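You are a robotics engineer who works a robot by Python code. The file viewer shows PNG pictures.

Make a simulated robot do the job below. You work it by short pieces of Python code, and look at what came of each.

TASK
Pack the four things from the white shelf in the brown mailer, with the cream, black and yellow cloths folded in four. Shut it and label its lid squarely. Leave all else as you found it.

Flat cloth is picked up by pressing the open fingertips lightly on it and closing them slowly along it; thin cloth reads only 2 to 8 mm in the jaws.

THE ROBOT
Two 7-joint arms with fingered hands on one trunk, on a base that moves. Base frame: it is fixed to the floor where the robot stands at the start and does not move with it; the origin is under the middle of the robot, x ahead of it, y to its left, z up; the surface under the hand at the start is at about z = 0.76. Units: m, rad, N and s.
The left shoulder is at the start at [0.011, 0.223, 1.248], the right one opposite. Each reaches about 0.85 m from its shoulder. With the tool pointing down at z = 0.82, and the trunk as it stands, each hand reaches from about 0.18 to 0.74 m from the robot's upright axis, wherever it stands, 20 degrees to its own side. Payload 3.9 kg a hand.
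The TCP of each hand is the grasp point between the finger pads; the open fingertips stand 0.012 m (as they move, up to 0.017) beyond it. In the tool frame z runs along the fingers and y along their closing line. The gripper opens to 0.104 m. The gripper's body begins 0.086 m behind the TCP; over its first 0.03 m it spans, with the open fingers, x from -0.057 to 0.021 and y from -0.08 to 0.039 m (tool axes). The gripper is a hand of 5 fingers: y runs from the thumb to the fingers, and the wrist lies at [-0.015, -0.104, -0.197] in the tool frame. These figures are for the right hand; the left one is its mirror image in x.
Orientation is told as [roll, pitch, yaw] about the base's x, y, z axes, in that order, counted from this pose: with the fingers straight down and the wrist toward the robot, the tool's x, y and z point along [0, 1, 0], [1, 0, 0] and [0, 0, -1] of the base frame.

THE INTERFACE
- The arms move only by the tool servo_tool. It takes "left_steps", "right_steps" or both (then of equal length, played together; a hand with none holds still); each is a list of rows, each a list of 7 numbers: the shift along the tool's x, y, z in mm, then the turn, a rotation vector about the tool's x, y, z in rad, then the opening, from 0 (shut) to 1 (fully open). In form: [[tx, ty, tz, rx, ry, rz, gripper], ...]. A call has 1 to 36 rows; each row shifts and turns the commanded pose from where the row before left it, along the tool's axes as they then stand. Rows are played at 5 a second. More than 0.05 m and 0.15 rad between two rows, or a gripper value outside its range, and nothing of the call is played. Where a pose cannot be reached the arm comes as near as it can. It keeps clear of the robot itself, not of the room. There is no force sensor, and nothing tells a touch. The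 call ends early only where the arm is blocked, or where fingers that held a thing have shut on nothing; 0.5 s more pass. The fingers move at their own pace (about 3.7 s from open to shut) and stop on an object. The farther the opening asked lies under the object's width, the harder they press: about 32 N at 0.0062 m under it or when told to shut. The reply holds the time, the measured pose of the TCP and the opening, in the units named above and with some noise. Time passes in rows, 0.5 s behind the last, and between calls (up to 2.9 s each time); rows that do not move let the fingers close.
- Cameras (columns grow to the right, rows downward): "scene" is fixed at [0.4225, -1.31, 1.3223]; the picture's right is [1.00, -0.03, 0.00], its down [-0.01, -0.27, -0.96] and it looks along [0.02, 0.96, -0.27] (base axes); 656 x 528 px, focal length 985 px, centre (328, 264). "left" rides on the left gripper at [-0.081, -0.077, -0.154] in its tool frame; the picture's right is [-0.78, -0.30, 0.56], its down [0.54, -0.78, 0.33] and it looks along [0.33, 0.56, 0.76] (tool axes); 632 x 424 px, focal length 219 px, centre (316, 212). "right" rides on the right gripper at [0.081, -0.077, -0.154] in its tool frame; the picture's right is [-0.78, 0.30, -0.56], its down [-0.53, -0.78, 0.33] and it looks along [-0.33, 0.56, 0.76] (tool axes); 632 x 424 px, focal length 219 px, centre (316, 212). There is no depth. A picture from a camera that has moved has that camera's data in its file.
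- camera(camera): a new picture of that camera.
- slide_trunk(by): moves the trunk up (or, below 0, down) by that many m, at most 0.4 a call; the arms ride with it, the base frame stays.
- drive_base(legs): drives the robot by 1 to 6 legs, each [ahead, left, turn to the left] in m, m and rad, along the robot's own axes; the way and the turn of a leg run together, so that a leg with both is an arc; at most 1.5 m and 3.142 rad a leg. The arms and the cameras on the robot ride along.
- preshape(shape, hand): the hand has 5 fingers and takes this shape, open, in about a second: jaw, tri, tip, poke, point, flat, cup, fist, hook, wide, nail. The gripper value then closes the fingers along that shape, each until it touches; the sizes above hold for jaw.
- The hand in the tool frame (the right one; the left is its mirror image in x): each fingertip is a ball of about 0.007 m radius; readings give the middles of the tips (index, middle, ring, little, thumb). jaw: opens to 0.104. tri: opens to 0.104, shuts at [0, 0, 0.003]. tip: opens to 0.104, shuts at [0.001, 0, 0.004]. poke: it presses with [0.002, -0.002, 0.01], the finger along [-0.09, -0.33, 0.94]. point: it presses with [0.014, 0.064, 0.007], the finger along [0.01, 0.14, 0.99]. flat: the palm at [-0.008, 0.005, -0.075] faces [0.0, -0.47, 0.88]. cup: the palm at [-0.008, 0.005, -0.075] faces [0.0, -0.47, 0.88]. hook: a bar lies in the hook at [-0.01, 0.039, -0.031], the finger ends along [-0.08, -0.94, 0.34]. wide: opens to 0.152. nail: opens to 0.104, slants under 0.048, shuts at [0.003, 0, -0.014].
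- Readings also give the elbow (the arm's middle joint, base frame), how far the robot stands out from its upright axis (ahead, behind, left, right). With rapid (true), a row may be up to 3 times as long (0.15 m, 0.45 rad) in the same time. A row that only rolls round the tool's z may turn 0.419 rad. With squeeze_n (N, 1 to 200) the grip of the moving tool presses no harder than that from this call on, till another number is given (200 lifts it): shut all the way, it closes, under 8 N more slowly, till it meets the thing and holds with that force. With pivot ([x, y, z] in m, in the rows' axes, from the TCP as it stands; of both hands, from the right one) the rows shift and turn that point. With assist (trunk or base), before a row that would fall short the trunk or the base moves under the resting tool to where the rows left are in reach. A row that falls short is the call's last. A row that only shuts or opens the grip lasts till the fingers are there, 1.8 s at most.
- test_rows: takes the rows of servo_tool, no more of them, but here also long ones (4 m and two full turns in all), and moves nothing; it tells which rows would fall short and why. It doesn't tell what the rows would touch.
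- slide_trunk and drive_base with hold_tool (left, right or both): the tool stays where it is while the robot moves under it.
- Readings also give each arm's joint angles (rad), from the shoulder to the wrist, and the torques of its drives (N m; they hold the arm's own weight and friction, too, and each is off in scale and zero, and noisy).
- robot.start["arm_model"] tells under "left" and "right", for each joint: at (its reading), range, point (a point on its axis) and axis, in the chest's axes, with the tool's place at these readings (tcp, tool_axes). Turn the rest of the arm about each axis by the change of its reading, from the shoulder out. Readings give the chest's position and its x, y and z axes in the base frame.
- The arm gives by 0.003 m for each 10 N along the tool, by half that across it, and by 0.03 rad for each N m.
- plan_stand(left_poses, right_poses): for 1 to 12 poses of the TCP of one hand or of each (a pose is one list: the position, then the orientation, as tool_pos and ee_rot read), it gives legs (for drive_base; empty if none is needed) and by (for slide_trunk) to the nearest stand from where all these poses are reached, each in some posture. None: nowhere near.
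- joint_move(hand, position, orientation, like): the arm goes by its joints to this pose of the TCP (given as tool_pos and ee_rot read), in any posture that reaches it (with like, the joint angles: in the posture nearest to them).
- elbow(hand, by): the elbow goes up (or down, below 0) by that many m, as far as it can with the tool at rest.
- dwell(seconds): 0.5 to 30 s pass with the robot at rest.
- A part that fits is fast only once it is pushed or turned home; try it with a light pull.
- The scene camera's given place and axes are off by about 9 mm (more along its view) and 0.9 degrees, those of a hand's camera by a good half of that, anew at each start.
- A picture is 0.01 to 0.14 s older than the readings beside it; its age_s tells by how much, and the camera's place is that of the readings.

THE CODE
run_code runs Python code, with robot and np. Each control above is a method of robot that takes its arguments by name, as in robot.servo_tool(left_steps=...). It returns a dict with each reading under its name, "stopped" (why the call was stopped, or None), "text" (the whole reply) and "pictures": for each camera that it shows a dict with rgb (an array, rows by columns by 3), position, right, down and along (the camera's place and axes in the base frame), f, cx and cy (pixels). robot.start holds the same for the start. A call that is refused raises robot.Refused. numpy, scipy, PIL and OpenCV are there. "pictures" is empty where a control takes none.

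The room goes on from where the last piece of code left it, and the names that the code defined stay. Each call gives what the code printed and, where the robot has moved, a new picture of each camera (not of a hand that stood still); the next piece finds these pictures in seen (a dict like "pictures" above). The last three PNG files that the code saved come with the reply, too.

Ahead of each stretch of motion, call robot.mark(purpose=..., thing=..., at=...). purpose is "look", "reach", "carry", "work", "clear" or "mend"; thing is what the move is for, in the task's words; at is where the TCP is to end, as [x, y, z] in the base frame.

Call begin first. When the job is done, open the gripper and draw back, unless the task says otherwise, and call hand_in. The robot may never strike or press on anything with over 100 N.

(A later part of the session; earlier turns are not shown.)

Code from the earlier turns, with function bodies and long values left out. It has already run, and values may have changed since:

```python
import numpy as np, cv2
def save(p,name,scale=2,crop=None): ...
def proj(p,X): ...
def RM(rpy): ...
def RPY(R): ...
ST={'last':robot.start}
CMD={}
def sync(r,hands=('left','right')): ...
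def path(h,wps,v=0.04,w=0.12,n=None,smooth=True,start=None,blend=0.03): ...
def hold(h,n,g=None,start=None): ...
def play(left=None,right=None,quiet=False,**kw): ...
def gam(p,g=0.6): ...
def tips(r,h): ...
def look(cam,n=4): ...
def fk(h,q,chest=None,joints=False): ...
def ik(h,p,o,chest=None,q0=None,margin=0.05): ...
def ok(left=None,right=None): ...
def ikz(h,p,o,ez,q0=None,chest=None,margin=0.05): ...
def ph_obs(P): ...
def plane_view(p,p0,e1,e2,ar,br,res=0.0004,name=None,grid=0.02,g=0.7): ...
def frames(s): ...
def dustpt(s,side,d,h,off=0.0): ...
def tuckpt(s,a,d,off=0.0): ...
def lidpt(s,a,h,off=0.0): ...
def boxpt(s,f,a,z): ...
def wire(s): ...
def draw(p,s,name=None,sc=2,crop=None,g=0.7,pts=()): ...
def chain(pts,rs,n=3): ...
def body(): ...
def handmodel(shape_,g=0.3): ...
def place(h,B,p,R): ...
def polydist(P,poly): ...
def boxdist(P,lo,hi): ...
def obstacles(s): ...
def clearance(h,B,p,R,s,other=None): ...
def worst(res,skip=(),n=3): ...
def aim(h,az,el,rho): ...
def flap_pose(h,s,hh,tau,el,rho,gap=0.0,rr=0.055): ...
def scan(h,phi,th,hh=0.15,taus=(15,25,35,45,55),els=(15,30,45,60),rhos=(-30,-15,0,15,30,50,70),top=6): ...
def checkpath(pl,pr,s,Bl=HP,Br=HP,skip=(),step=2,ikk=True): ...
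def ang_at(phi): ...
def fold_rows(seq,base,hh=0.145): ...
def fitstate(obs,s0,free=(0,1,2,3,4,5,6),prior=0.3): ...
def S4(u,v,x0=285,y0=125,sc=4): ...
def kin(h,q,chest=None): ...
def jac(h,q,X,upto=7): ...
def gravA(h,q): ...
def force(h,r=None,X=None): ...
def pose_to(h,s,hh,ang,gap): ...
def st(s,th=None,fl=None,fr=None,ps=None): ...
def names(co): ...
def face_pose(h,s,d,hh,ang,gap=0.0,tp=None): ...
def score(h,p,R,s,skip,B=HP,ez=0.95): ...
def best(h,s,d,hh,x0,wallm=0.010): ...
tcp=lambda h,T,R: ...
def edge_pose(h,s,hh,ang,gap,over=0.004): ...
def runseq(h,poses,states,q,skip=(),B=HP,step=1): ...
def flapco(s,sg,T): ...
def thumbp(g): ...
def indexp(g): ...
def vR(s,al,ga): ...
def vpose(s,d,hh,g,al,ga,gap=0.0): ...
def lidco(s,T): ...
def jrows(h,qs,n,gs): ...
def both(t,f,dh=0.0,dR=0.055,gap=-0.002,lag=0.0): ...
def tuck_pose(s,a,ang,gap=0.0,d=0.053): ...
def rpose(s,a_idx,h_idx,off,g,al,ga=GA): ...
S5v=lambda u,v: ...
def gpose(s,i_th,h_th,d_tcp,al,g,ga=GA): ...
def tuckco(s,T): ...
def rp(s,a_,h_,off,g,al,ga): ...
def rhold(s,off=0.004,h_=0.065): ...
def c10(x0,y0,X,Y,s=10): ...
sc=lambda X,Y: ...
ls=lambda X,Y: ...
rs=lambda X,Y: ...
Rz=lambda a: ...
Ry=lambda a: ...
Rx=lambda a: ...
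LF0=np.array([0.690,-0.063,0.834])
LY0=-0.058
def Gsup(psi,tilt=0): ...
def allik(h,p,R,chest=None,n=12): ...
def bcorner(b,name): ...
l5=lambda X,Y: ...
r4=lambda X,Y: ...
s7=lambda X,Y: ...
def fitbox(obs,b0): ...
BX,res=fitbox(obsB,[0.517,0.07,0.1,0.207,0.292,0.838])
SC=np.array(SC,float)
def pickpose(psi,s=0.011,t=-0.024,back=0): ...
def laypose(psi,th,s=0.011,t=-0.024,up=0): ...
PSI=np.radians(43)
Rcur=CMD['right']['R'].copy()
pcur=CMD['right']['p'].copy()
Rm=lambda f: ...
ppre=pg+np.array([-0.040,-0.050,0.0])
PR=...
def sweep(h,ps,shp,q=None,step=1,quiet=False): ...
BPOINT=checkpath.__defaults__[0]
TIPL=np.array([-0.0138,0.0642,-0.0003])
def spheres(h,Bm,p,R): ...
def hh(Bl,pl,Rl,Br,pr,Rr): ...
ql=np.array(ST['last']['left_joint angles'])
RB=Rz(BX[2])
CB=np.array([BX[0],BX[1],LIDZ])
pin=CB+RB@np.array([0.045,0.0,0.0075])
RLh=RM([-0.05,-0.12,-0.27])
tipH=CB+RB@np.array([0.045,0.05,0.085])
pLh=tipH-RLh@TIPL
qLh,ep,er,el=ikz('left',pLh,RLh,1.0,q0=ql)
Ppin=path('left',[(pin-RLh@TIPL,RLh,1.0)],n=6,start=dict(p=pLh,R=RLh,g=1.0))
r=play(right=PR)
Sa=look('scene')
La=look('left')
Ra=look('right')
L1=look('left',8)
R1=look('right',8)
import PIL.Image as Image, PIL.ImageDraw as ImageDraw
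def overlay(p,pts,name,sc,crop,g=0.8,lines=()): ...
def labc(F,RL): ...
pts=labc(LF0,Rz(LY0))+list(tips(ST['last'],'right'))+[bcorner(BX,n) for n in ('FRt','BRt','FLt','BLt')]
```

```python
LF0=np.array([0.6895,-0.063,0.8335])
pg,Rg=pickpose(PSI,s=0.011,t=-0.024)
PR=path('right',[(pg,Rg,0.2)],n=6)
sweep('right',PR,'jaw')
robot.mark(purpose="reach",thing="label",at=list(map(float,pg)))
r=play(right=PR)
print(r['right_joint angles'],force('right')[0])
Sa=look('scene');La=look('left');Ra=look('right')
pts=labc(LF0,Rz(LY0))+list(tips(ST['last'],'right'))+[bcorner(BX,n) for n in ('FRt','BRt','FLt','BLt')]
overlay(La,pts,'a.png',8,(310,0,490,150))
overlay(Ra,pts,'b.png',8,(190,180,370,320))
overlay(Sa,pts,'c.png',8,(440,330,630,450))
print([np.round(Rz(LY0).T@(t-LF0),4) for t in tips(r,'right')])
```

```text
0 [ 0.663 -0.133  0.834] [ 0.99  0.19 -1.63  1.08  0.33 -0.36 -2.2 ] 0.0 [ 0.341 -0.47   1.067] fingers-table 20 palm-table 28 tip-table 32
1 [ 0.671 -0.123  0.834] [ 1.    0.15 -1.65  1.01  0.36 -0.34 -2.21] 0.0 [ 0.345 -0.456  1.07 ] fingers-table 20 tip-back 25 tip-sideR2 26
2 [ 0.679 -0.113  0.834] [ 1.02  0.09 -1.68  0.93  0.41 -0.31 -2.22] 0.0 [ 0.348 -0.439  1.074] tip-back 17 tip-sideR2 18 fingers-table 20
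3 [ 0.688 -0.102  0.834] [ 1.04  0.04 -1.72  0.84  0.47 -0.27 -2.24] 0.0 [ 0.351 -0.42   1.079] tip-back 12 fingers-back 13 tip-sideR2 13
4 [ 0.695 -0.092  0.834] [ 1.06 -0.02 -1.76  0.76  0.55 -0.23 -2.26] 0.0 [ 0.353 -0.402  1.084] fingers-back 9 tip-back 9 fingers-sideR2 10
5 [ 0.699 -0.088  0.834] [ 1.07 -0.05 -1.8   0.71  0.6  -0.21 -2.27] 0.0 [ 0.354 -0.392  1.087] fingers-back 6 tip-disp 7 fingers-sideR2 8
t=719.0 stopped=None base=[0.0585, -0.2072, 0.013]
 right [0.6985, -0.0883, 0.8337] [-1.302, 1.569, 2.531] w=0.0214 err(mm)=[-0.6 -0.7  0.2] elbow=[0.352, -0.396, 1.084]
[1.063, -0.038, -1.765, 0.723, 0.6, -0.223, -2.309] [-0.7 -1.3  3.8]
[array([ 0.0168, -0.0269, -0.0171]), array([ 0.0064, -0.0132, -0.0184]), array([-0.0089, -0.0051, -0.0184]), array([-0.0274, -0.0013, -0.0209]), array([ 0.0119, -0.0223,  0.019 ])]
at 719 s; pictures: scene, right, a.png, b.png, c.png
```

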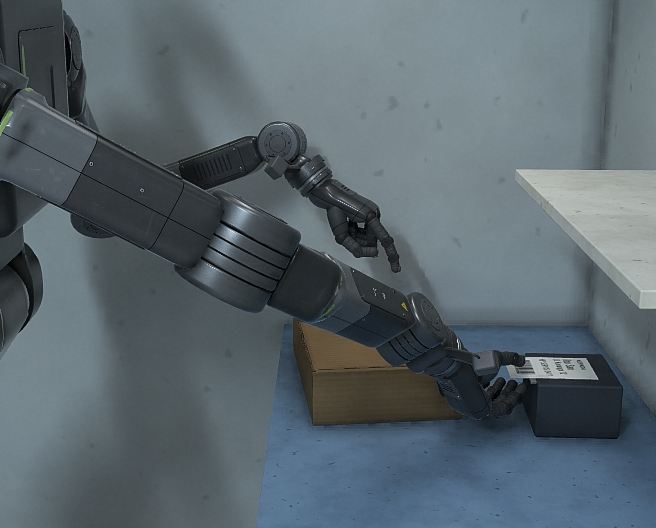

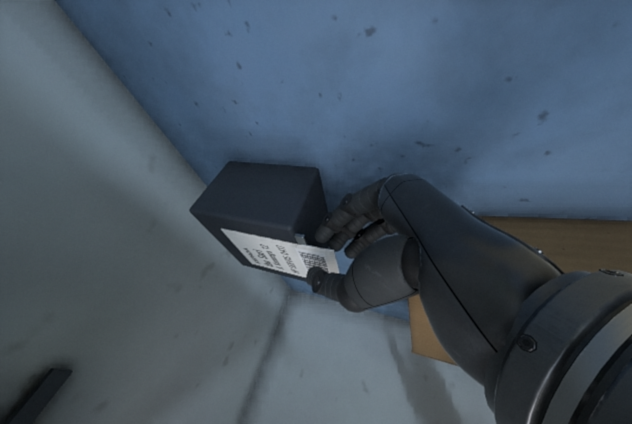

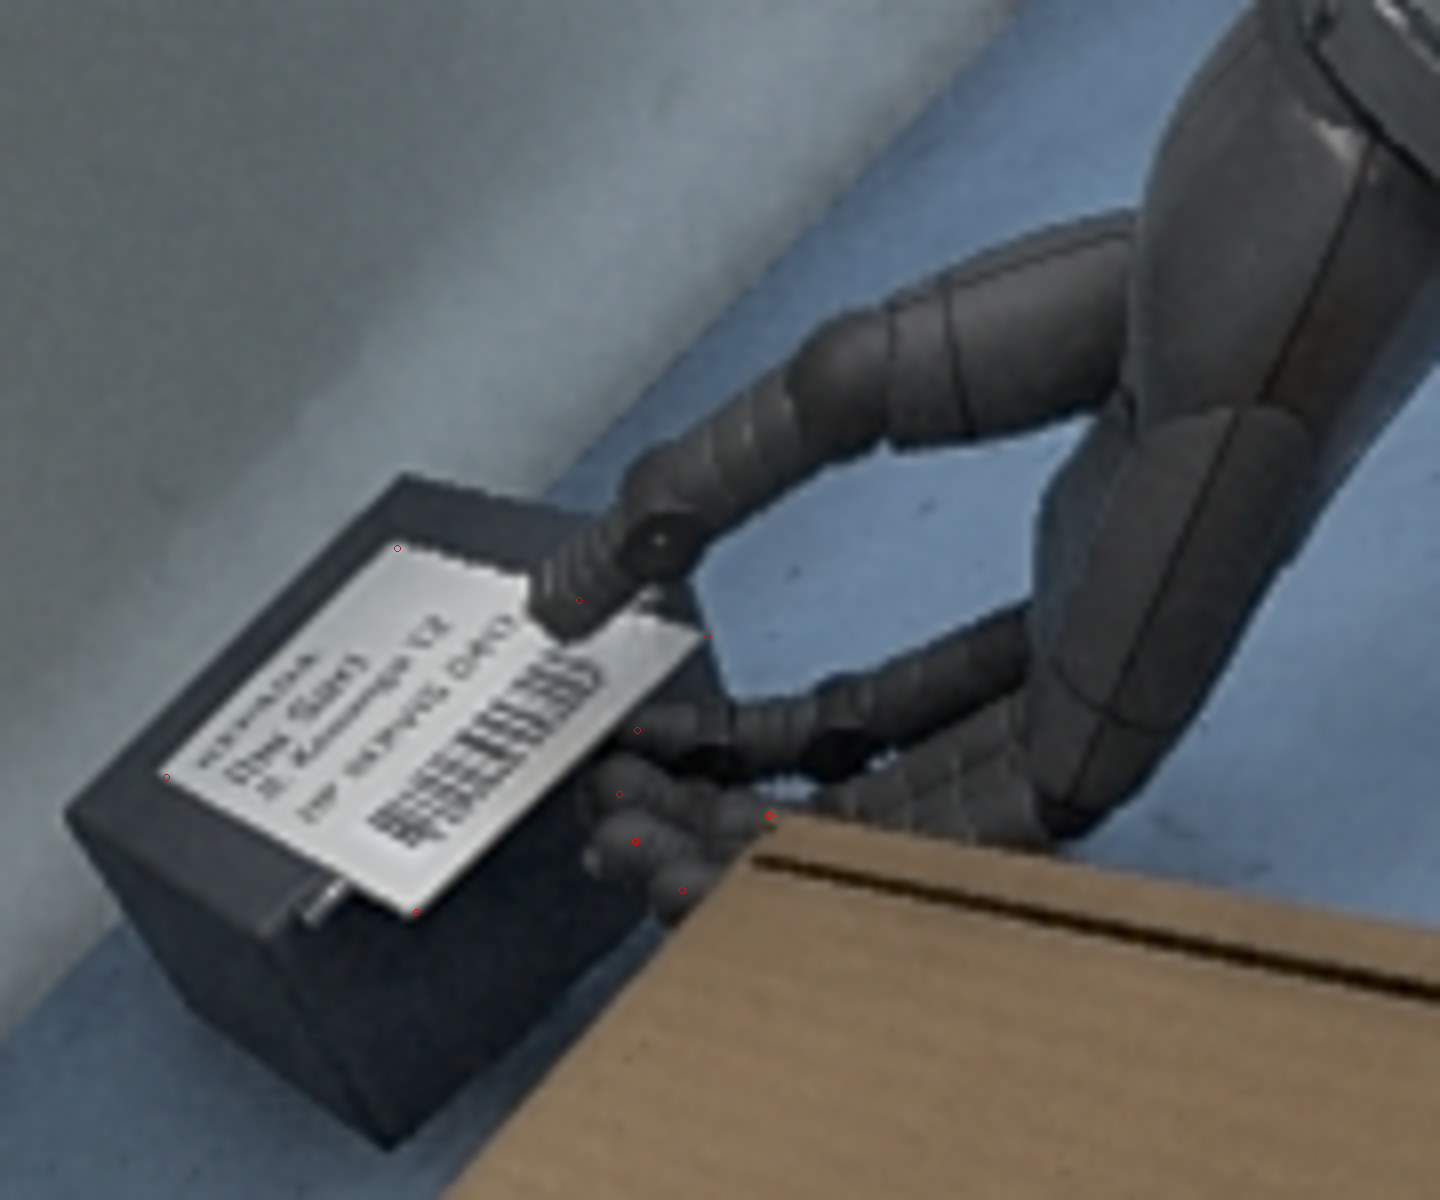

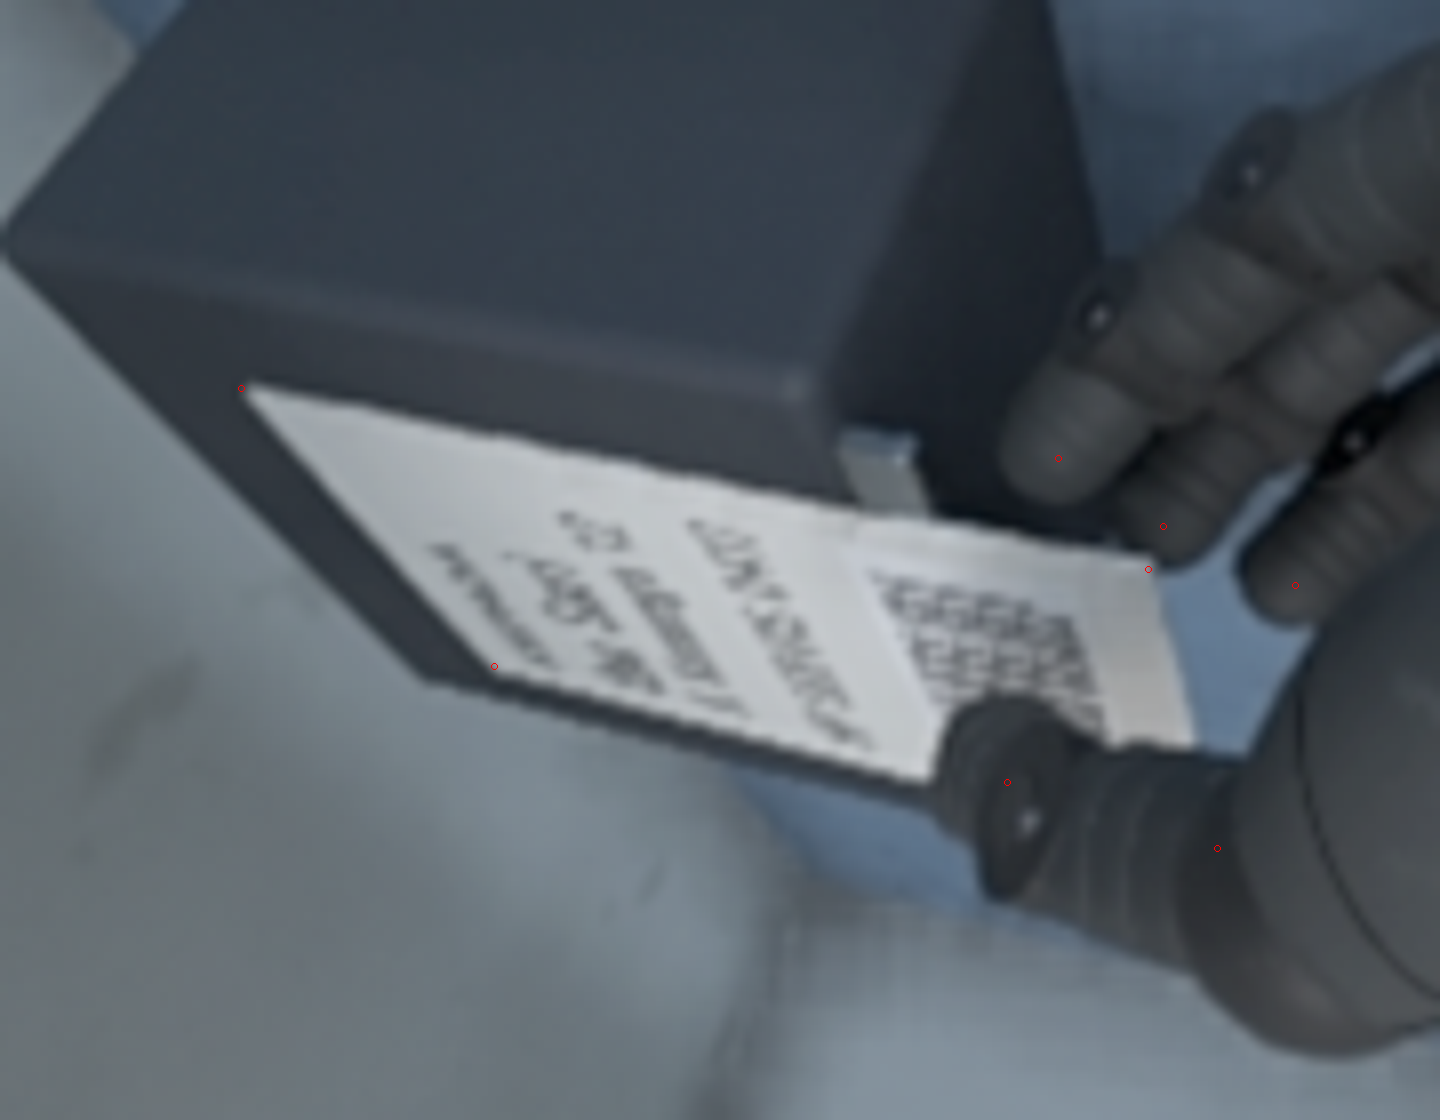

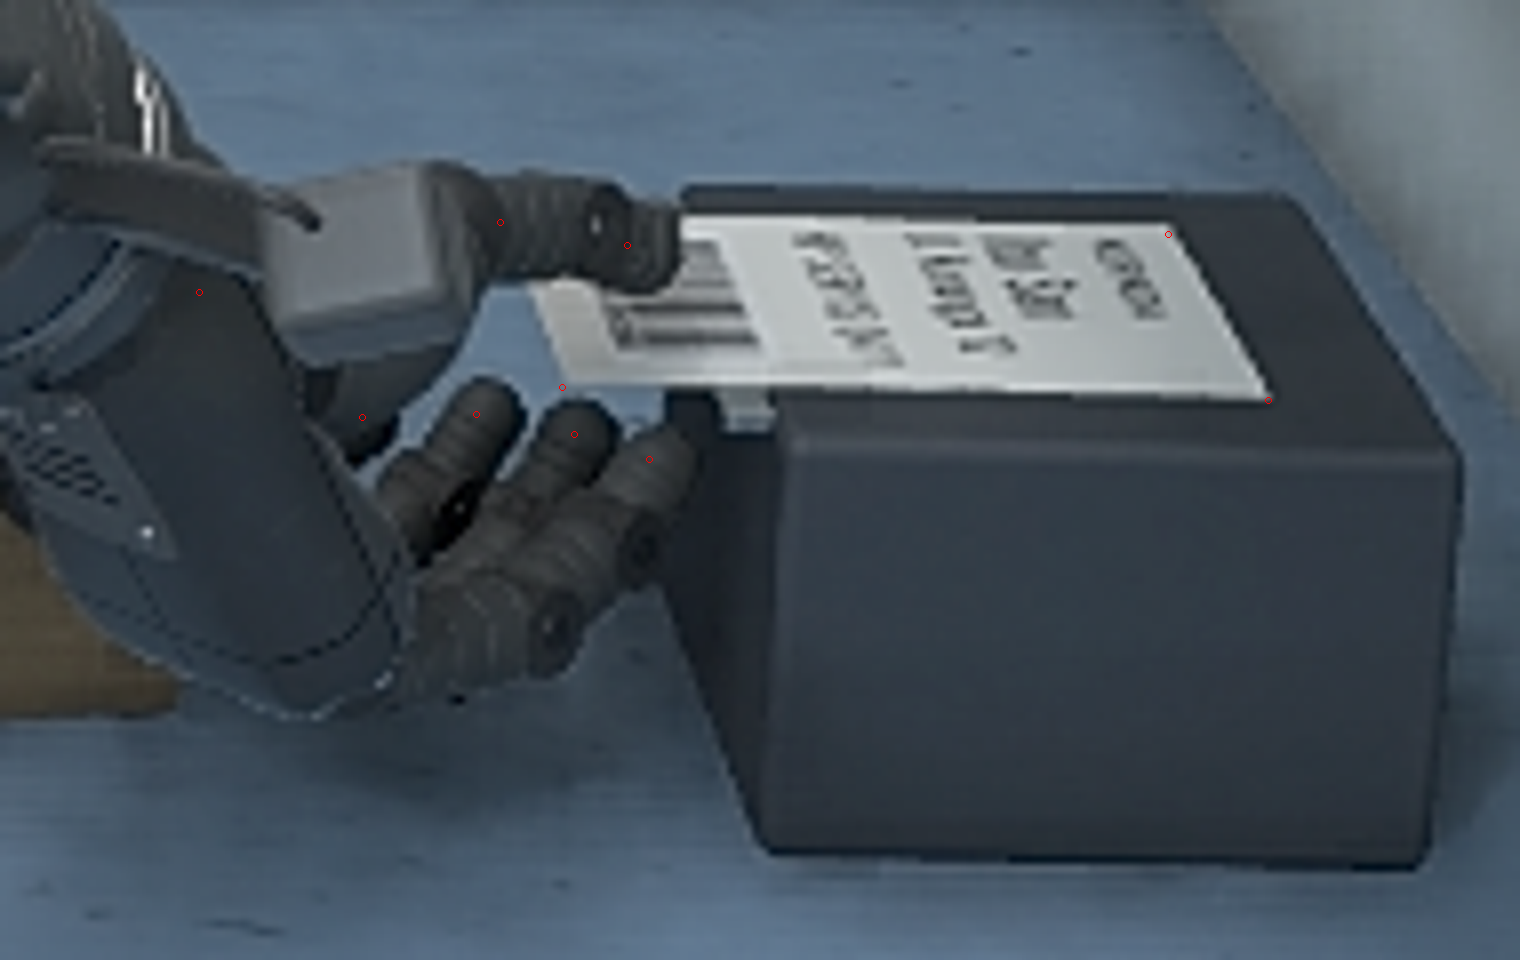

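```python
robot.mark(purpose="reach",thing="label",at=list(map(float,pg)))
r=play(right=hold('right',4,0.0),squeeze_n=12)
print(r['right_gripper_width'],r['right_fingertips'])
print([np.round(Rz(LY0).T@(t-LF0),4) for t in tips(r,'right')])
Sa=look('scene');La=look('left');Ra=look('right')
pts=labc(LF0,Rz(LY0))+list(tips(ST['last'],'right'))
overlay(La,pts,'a.png',8,(310,0,490,150))
overlay(Ra,pts,'b.png',8,(190,180,370,320))
overlay(Sa,pts,'c.png',8,(440,330,630,450))
```

```text
t=720.6 stopped=None base=[0.0585, -0.2071, 0.013]
 right [0.699, -0.088, 0.8334] [-0.665, 1.569, -3.115] w=0.0000 err(mm)=[-0.1 -0.4 -0.1] elbow=[0.352, -0.396, 1.085]
0.0 [[0.0062, 0.0017, 0.0042], [-0.011, 0.0034, 0.0037], [-0.0266, -0.0012, 0.0013], [-0.0429, 0.0025, -0.012], [0.0005, -0.0077, 0.003]]
[array([ 0.0182, -0.0261, -0.0018]), array([ 0.0061, -0.0138, -0.0035]), array([-0.0062, -0.0041,  0.0011]), array([-0.0271, -0.0012, -0.0025]), array([ 0.0135, -0.0227,  0.0076])]
at 721 s; pictures: scene, right, a.png, b.png, c.png
```

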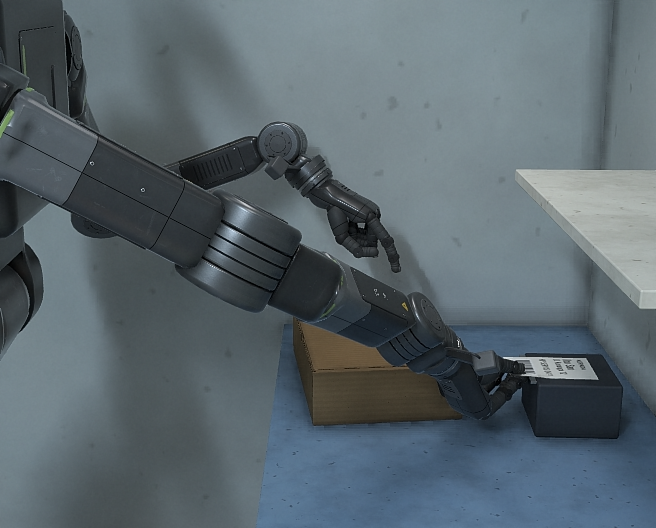

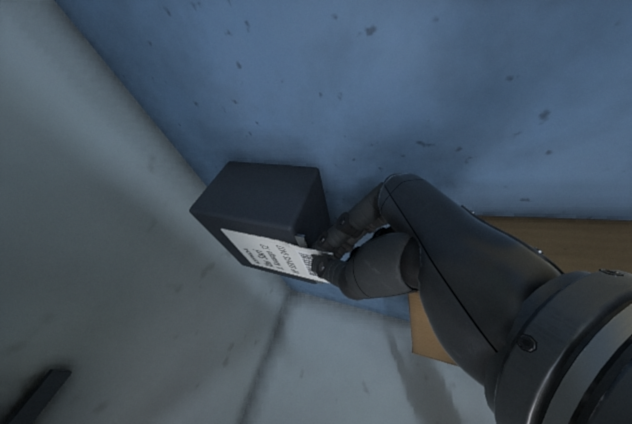

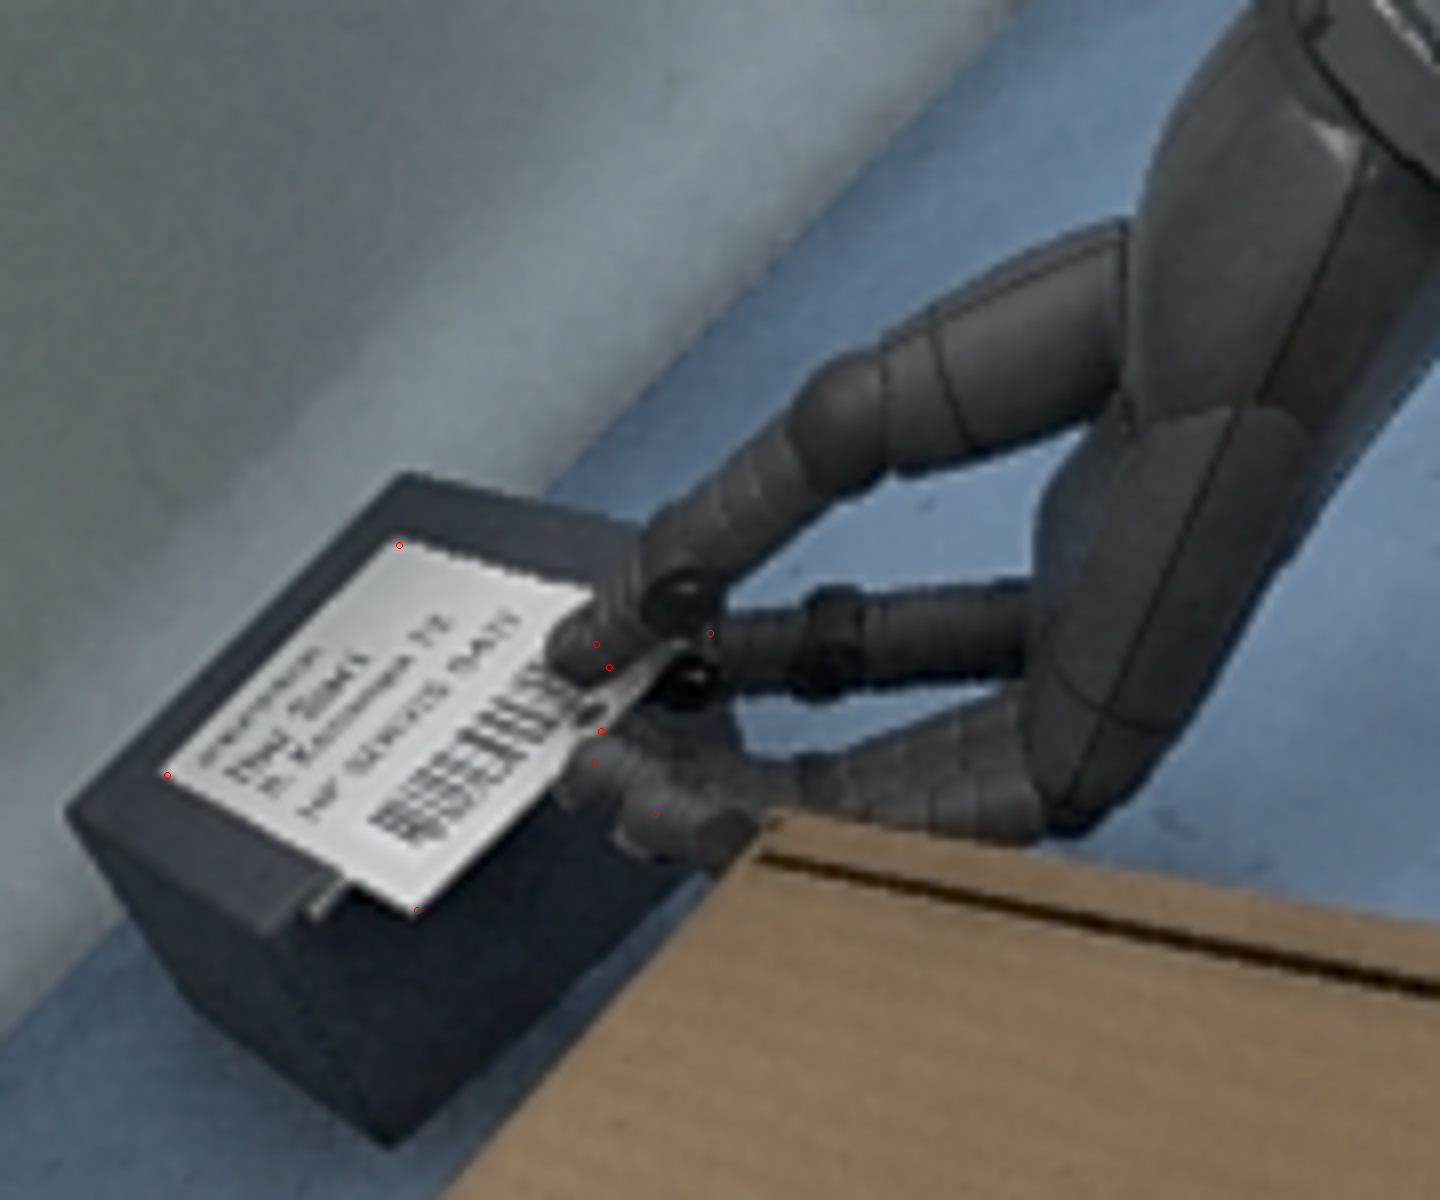

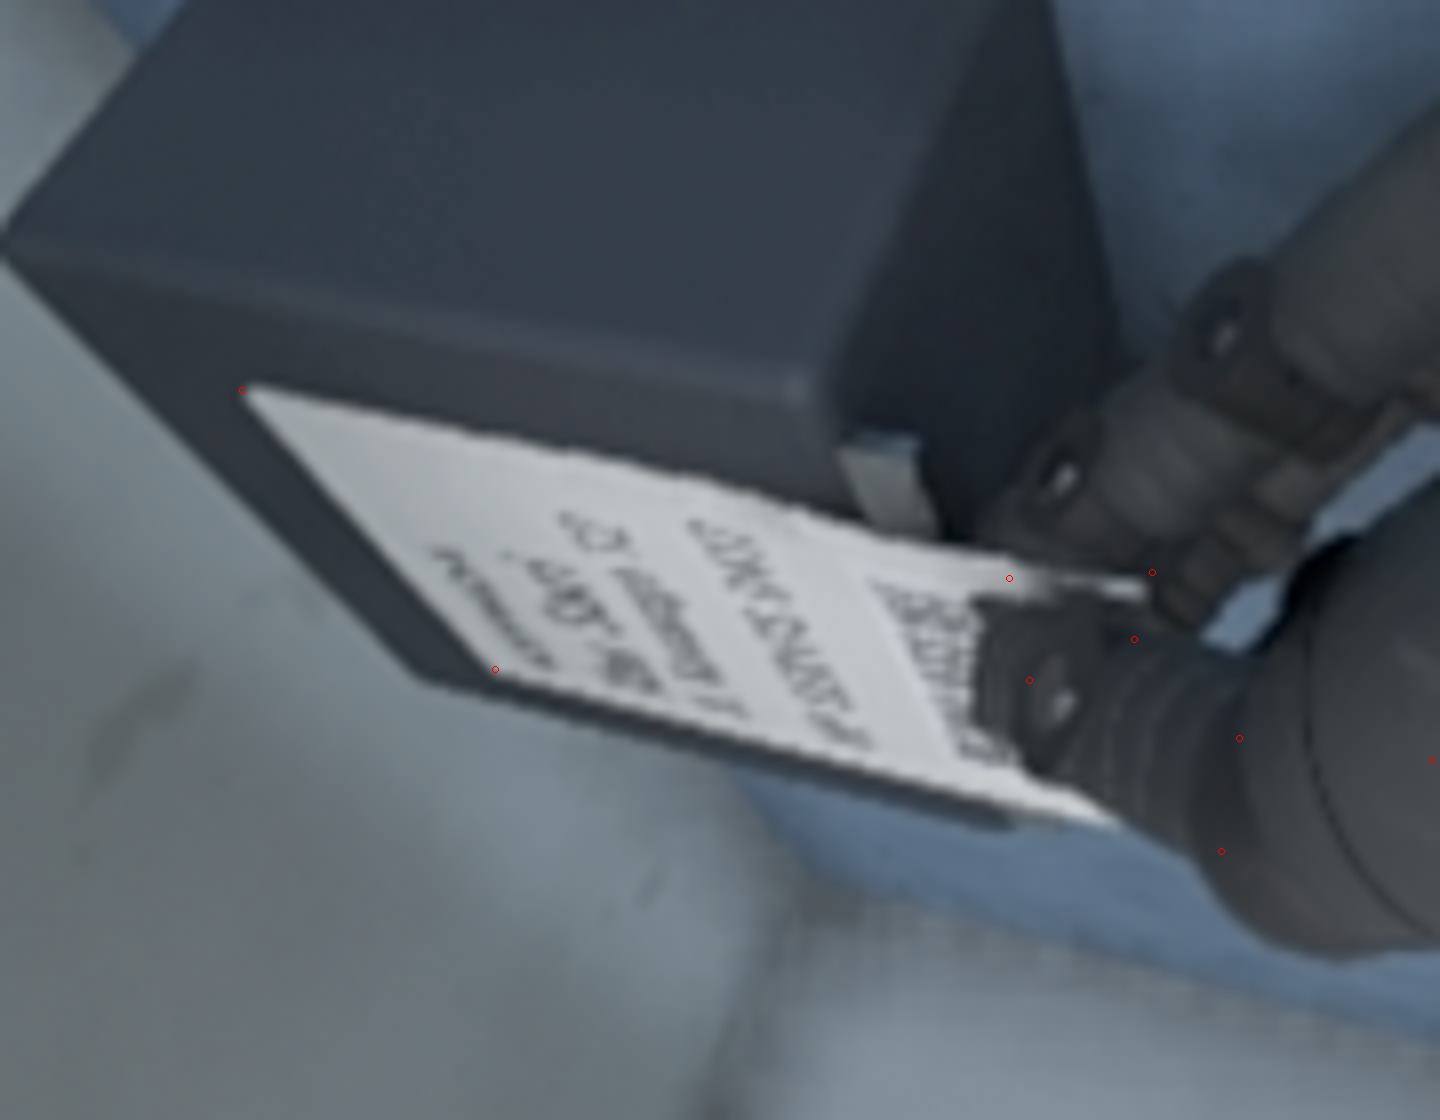

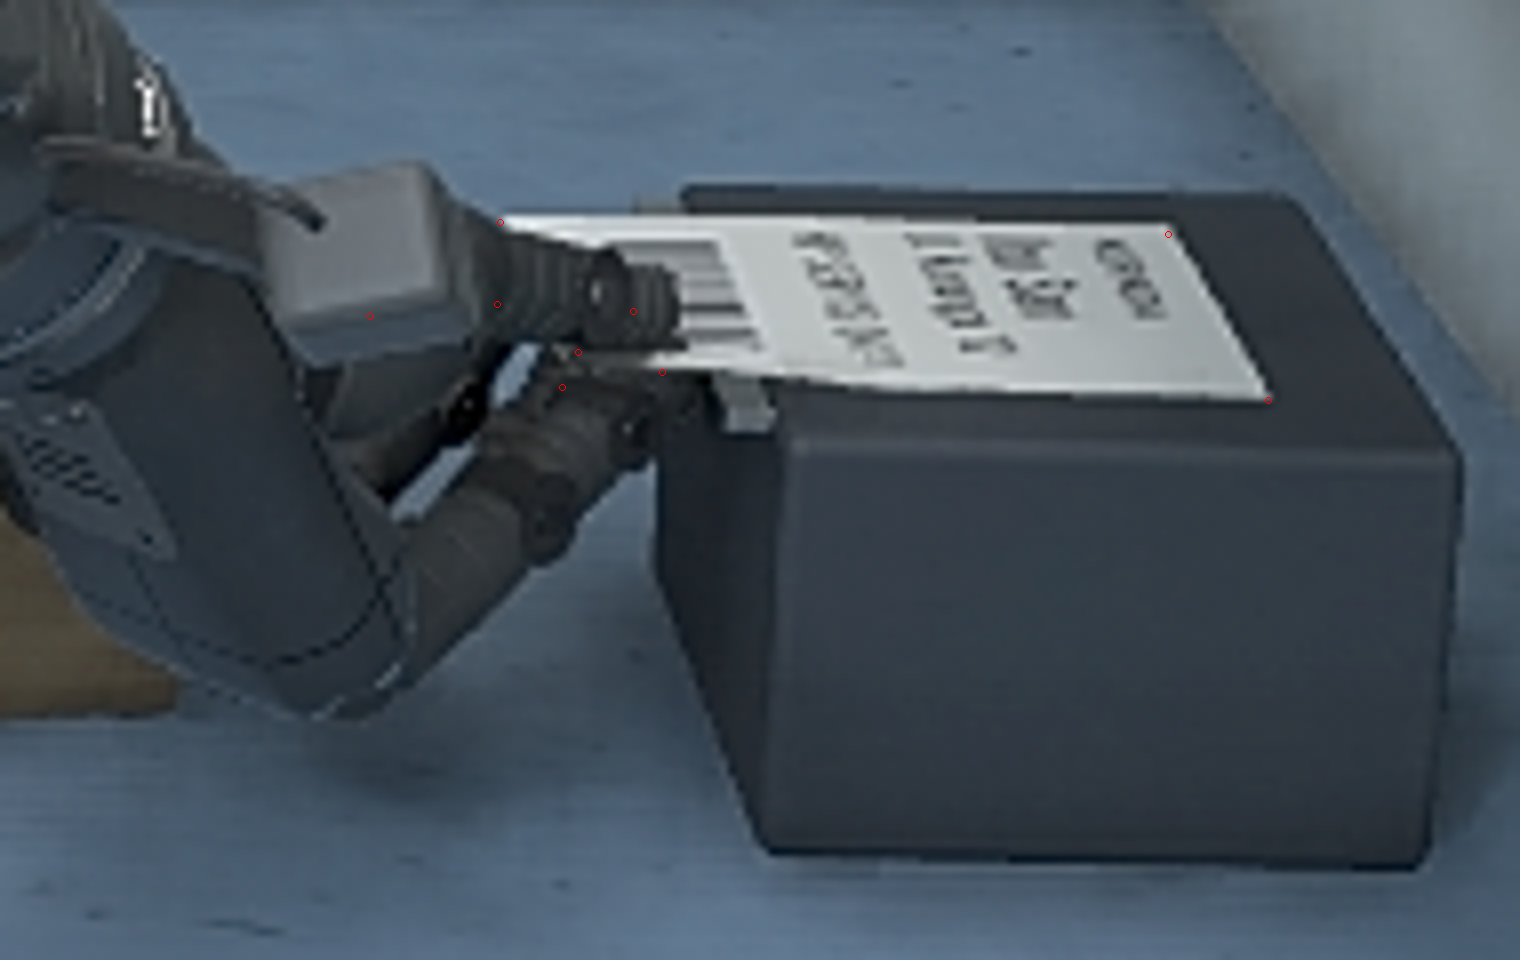

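```python
RL0=Rz(LY0)
def peel(th,ell,up=0,back=0):
    pk=LF0+RL0@np.array([0.011+ell,-0.024,0])
    RL=RL0@Ry(th)
    return pk+RL@np.array([-ell-back,0,0])+[0,0,up], RL@Gsup(PSI)
wp=[peel(np.radians(18),0.04)+(0.0,),peel(np.radians(28),0.075)+(0.0,),peel(np.radians(30),0.104,up=0.003)+(0.0,),peel(np.radians(28),0.104,up=0.025,back=0.012)+(0.0,)]
PR=path('right',wp,v=0.009,w=0.1,blend=0.005)
print(len(PR)); sweep('right',PR,'jaw',step=2); print(ok(right=PR))
```

```text
13
0 [ 0.699 -0.088  0.835] [ 1.11 -0.05 -1.86  0.72  0.78 -0.21 -2.36] 0.0 [ 0.36  -0.392  1.097] fingers-back 6 tip-disp 7 fingers-sideR2 7
2 [ 0.7   -0.088  0.842] [ 1.15 -0.05 -1.77  0.69  1.44 -0.36 -2.95] 0.0 [ 0.366 -0.391  1.109] fingers-back 5 fingers-sideR2 6 tip-disp 7
4 [ 0.704 -0.088  0.854] [ 1.21 -0.05 -1.76  0.7   1.57 -0.5  -2.95] 6.2 [ 0.374 -0.39   1.126] tip-disp 7 fingers-back 13 fingers-sideR2 14
6 [ 0.708 -0.088  0.871] [ 1.22 -0.05 -1.64  0.69  1.57 -0.65 -2.95] 10.8 [ 0.376 -0.389  1.133] tip-disp 16 fingers-disp 21 fingers-back 29
8 [ 0.712 -0.088  0.887] [ 1.24 -0.05 -1.59  0.69  1.57 -0.71 -2.95] 11.2 [ 0.379 -0.39   1.14 ] wrist-shelf 26 tip-disp 30 fingers-disp 31
10 [ 0.706 -0.088  0.903] [ 1.26 -0.03 -1.58  0.74  1.57 -0.73 -2.95] 6.5 [ 0.381 -0.398  1.145] wrist-shelf 30 tip-disp 47 fingers-disp 47
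12 [ 0.701 -0.088  0.913] [ 1.27 -0.01 -1.58  0.78  1.57 -0.74 -2.95] 3.5 [ 0.383 -0.404  1.149] wrist-shelf 36 cam-shelf 45 tip-disp 58
True
at 721 s; pictures: scene
```

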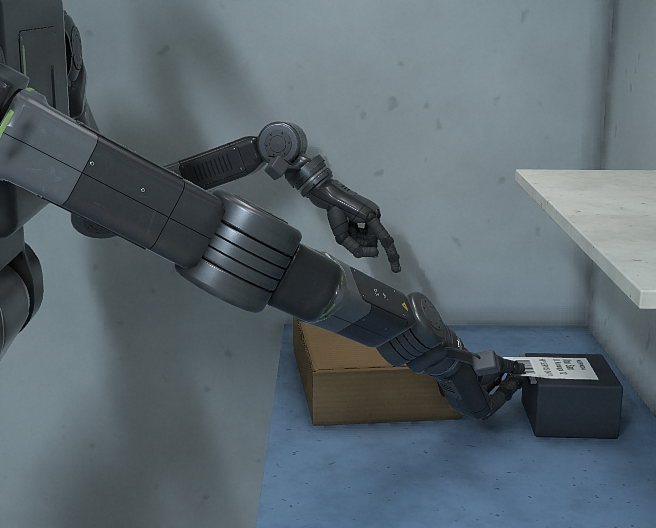

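```python
Rp=RL0@Ry(np.radians(7))@Gsup(PSI)
wp=[(peel(np.radians(18),0.04)[0],RL0@Ry(np.radians(3))@Gsup(PSI),0.0),(peel(np.radians(28),0.075)[0],Rp,0.0),(peel(np.radians(30),0.104,up=0.003)[0],Rp,0.0),(peel(np.radians(28),0.104,up=0.025,back=0.012)[0],Rp,0.0)]
PR=path('right',wp,v=0.009,w=0.1,blend=0.005)
print(len(PR)); sweep('right',PR,'jaw',step=2); print(ok(right=PR))
```

```text
11
0 [ 0.7   -0.088  0.837] [ 1.09 -0.04 -1.8   0.73  0.67 -0.23 -2.32] 0.0 [ 0.357 -0.395  1.091] tip-disp 7 fingers-back 7 fingers-sideR2 8
2 [ 0.703 -0.088  0.853] [ 1.18 -0.03 -1.91  0.78  0.94 -0.24 -2.41] 0.0 [ 0.37  -0.397  1.116] tip-disp 5 fingers-back 8 fingers-sideR2 9
4 [ 0.708 -0.088  0.87 ] [ 1.24 -0.03 -1.94  0.8   1.2  -0.27 -2.58] 0.0 [ 0.378 -0.399  1.134] tip-disp 13 fingers-disp 14 fingers-back 15
6 [ 0.712 -0.088  0.887] [ 1.28 -0.01 -1.94  0.83  1.21 -0.29 -2.57] 0.0 [ 0.382 -0.404  1.145] fingers-disp 23 tip-disp 24 fingers-back 28
8 [ 0.706 -0.088  0.903] [ 1.31  0.03 -1.91  0.93  1.09 -0.34 -2.46] 0.0 [ 0.385 -0.417  1.154] fingers-back 38 fingers-disp 39 fingers-sideR2 39
10 [ 0.701 -0.088  0.913] [ 1.32  0.05 -1.89  0.99  1.03 -0.37 -2.4 ] 0.0 [ 0.387 -0.425  1.159] fingers-back 45 fingers-sideR2 45 fingers-sideR 49
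True
at 721 s; pictures: scene
```

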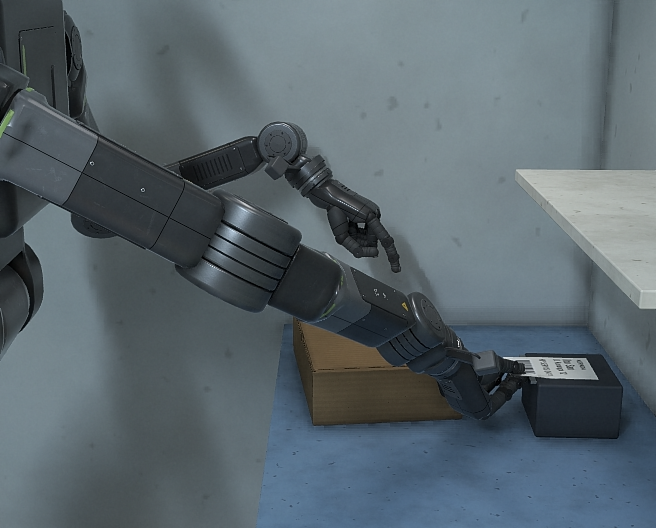

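```python
robot.mark(purpose="work",thing="label",at=list(map(float,PR[-1][0])))
r=play(right=PR[:7])
print(r['right_joint angles'],force('right')[0],r['right_fingertips'])
Sa=look('scene');La=look('left');Ra=look('right')
pts=labc(LF0,Rz(LY0))+list(tips(ST['last'],'right'))
overlay(La,pts,'a.png',8,(290,0,470,150))
overlay(Ra,pts,'b.png',6,(170,130,400,330))
overlay(Sa,pts,'c.png',7,(440,290,640,450))
```

```text
t=722.7 stopped=None base=[0.0585, -0.2071, 0.013]
 right [0.7115, -0.088, 0.8877] [-0.723, 1.45, 3.114] w=0.0000 err(mm)=[-0.6  0.4  0.8] elbow=[0.379, -0.409, 1.14]
[1.26, -0.002, -1.88, 0.843, 1.171, -0.319, -2.594] [-6.3 -4.4  6.6] [[0.0064, 0.0029, 0.0047], [-0.0111, 0.0047, 0.0041], [-0.0266, -0.0012, 0.0013], [-0.0429, 0.0025, -0.012], [0.0001, -0.007, 0.0031]]
at 723 s; pictures: scene, right, a.png, b.png, c.png
```

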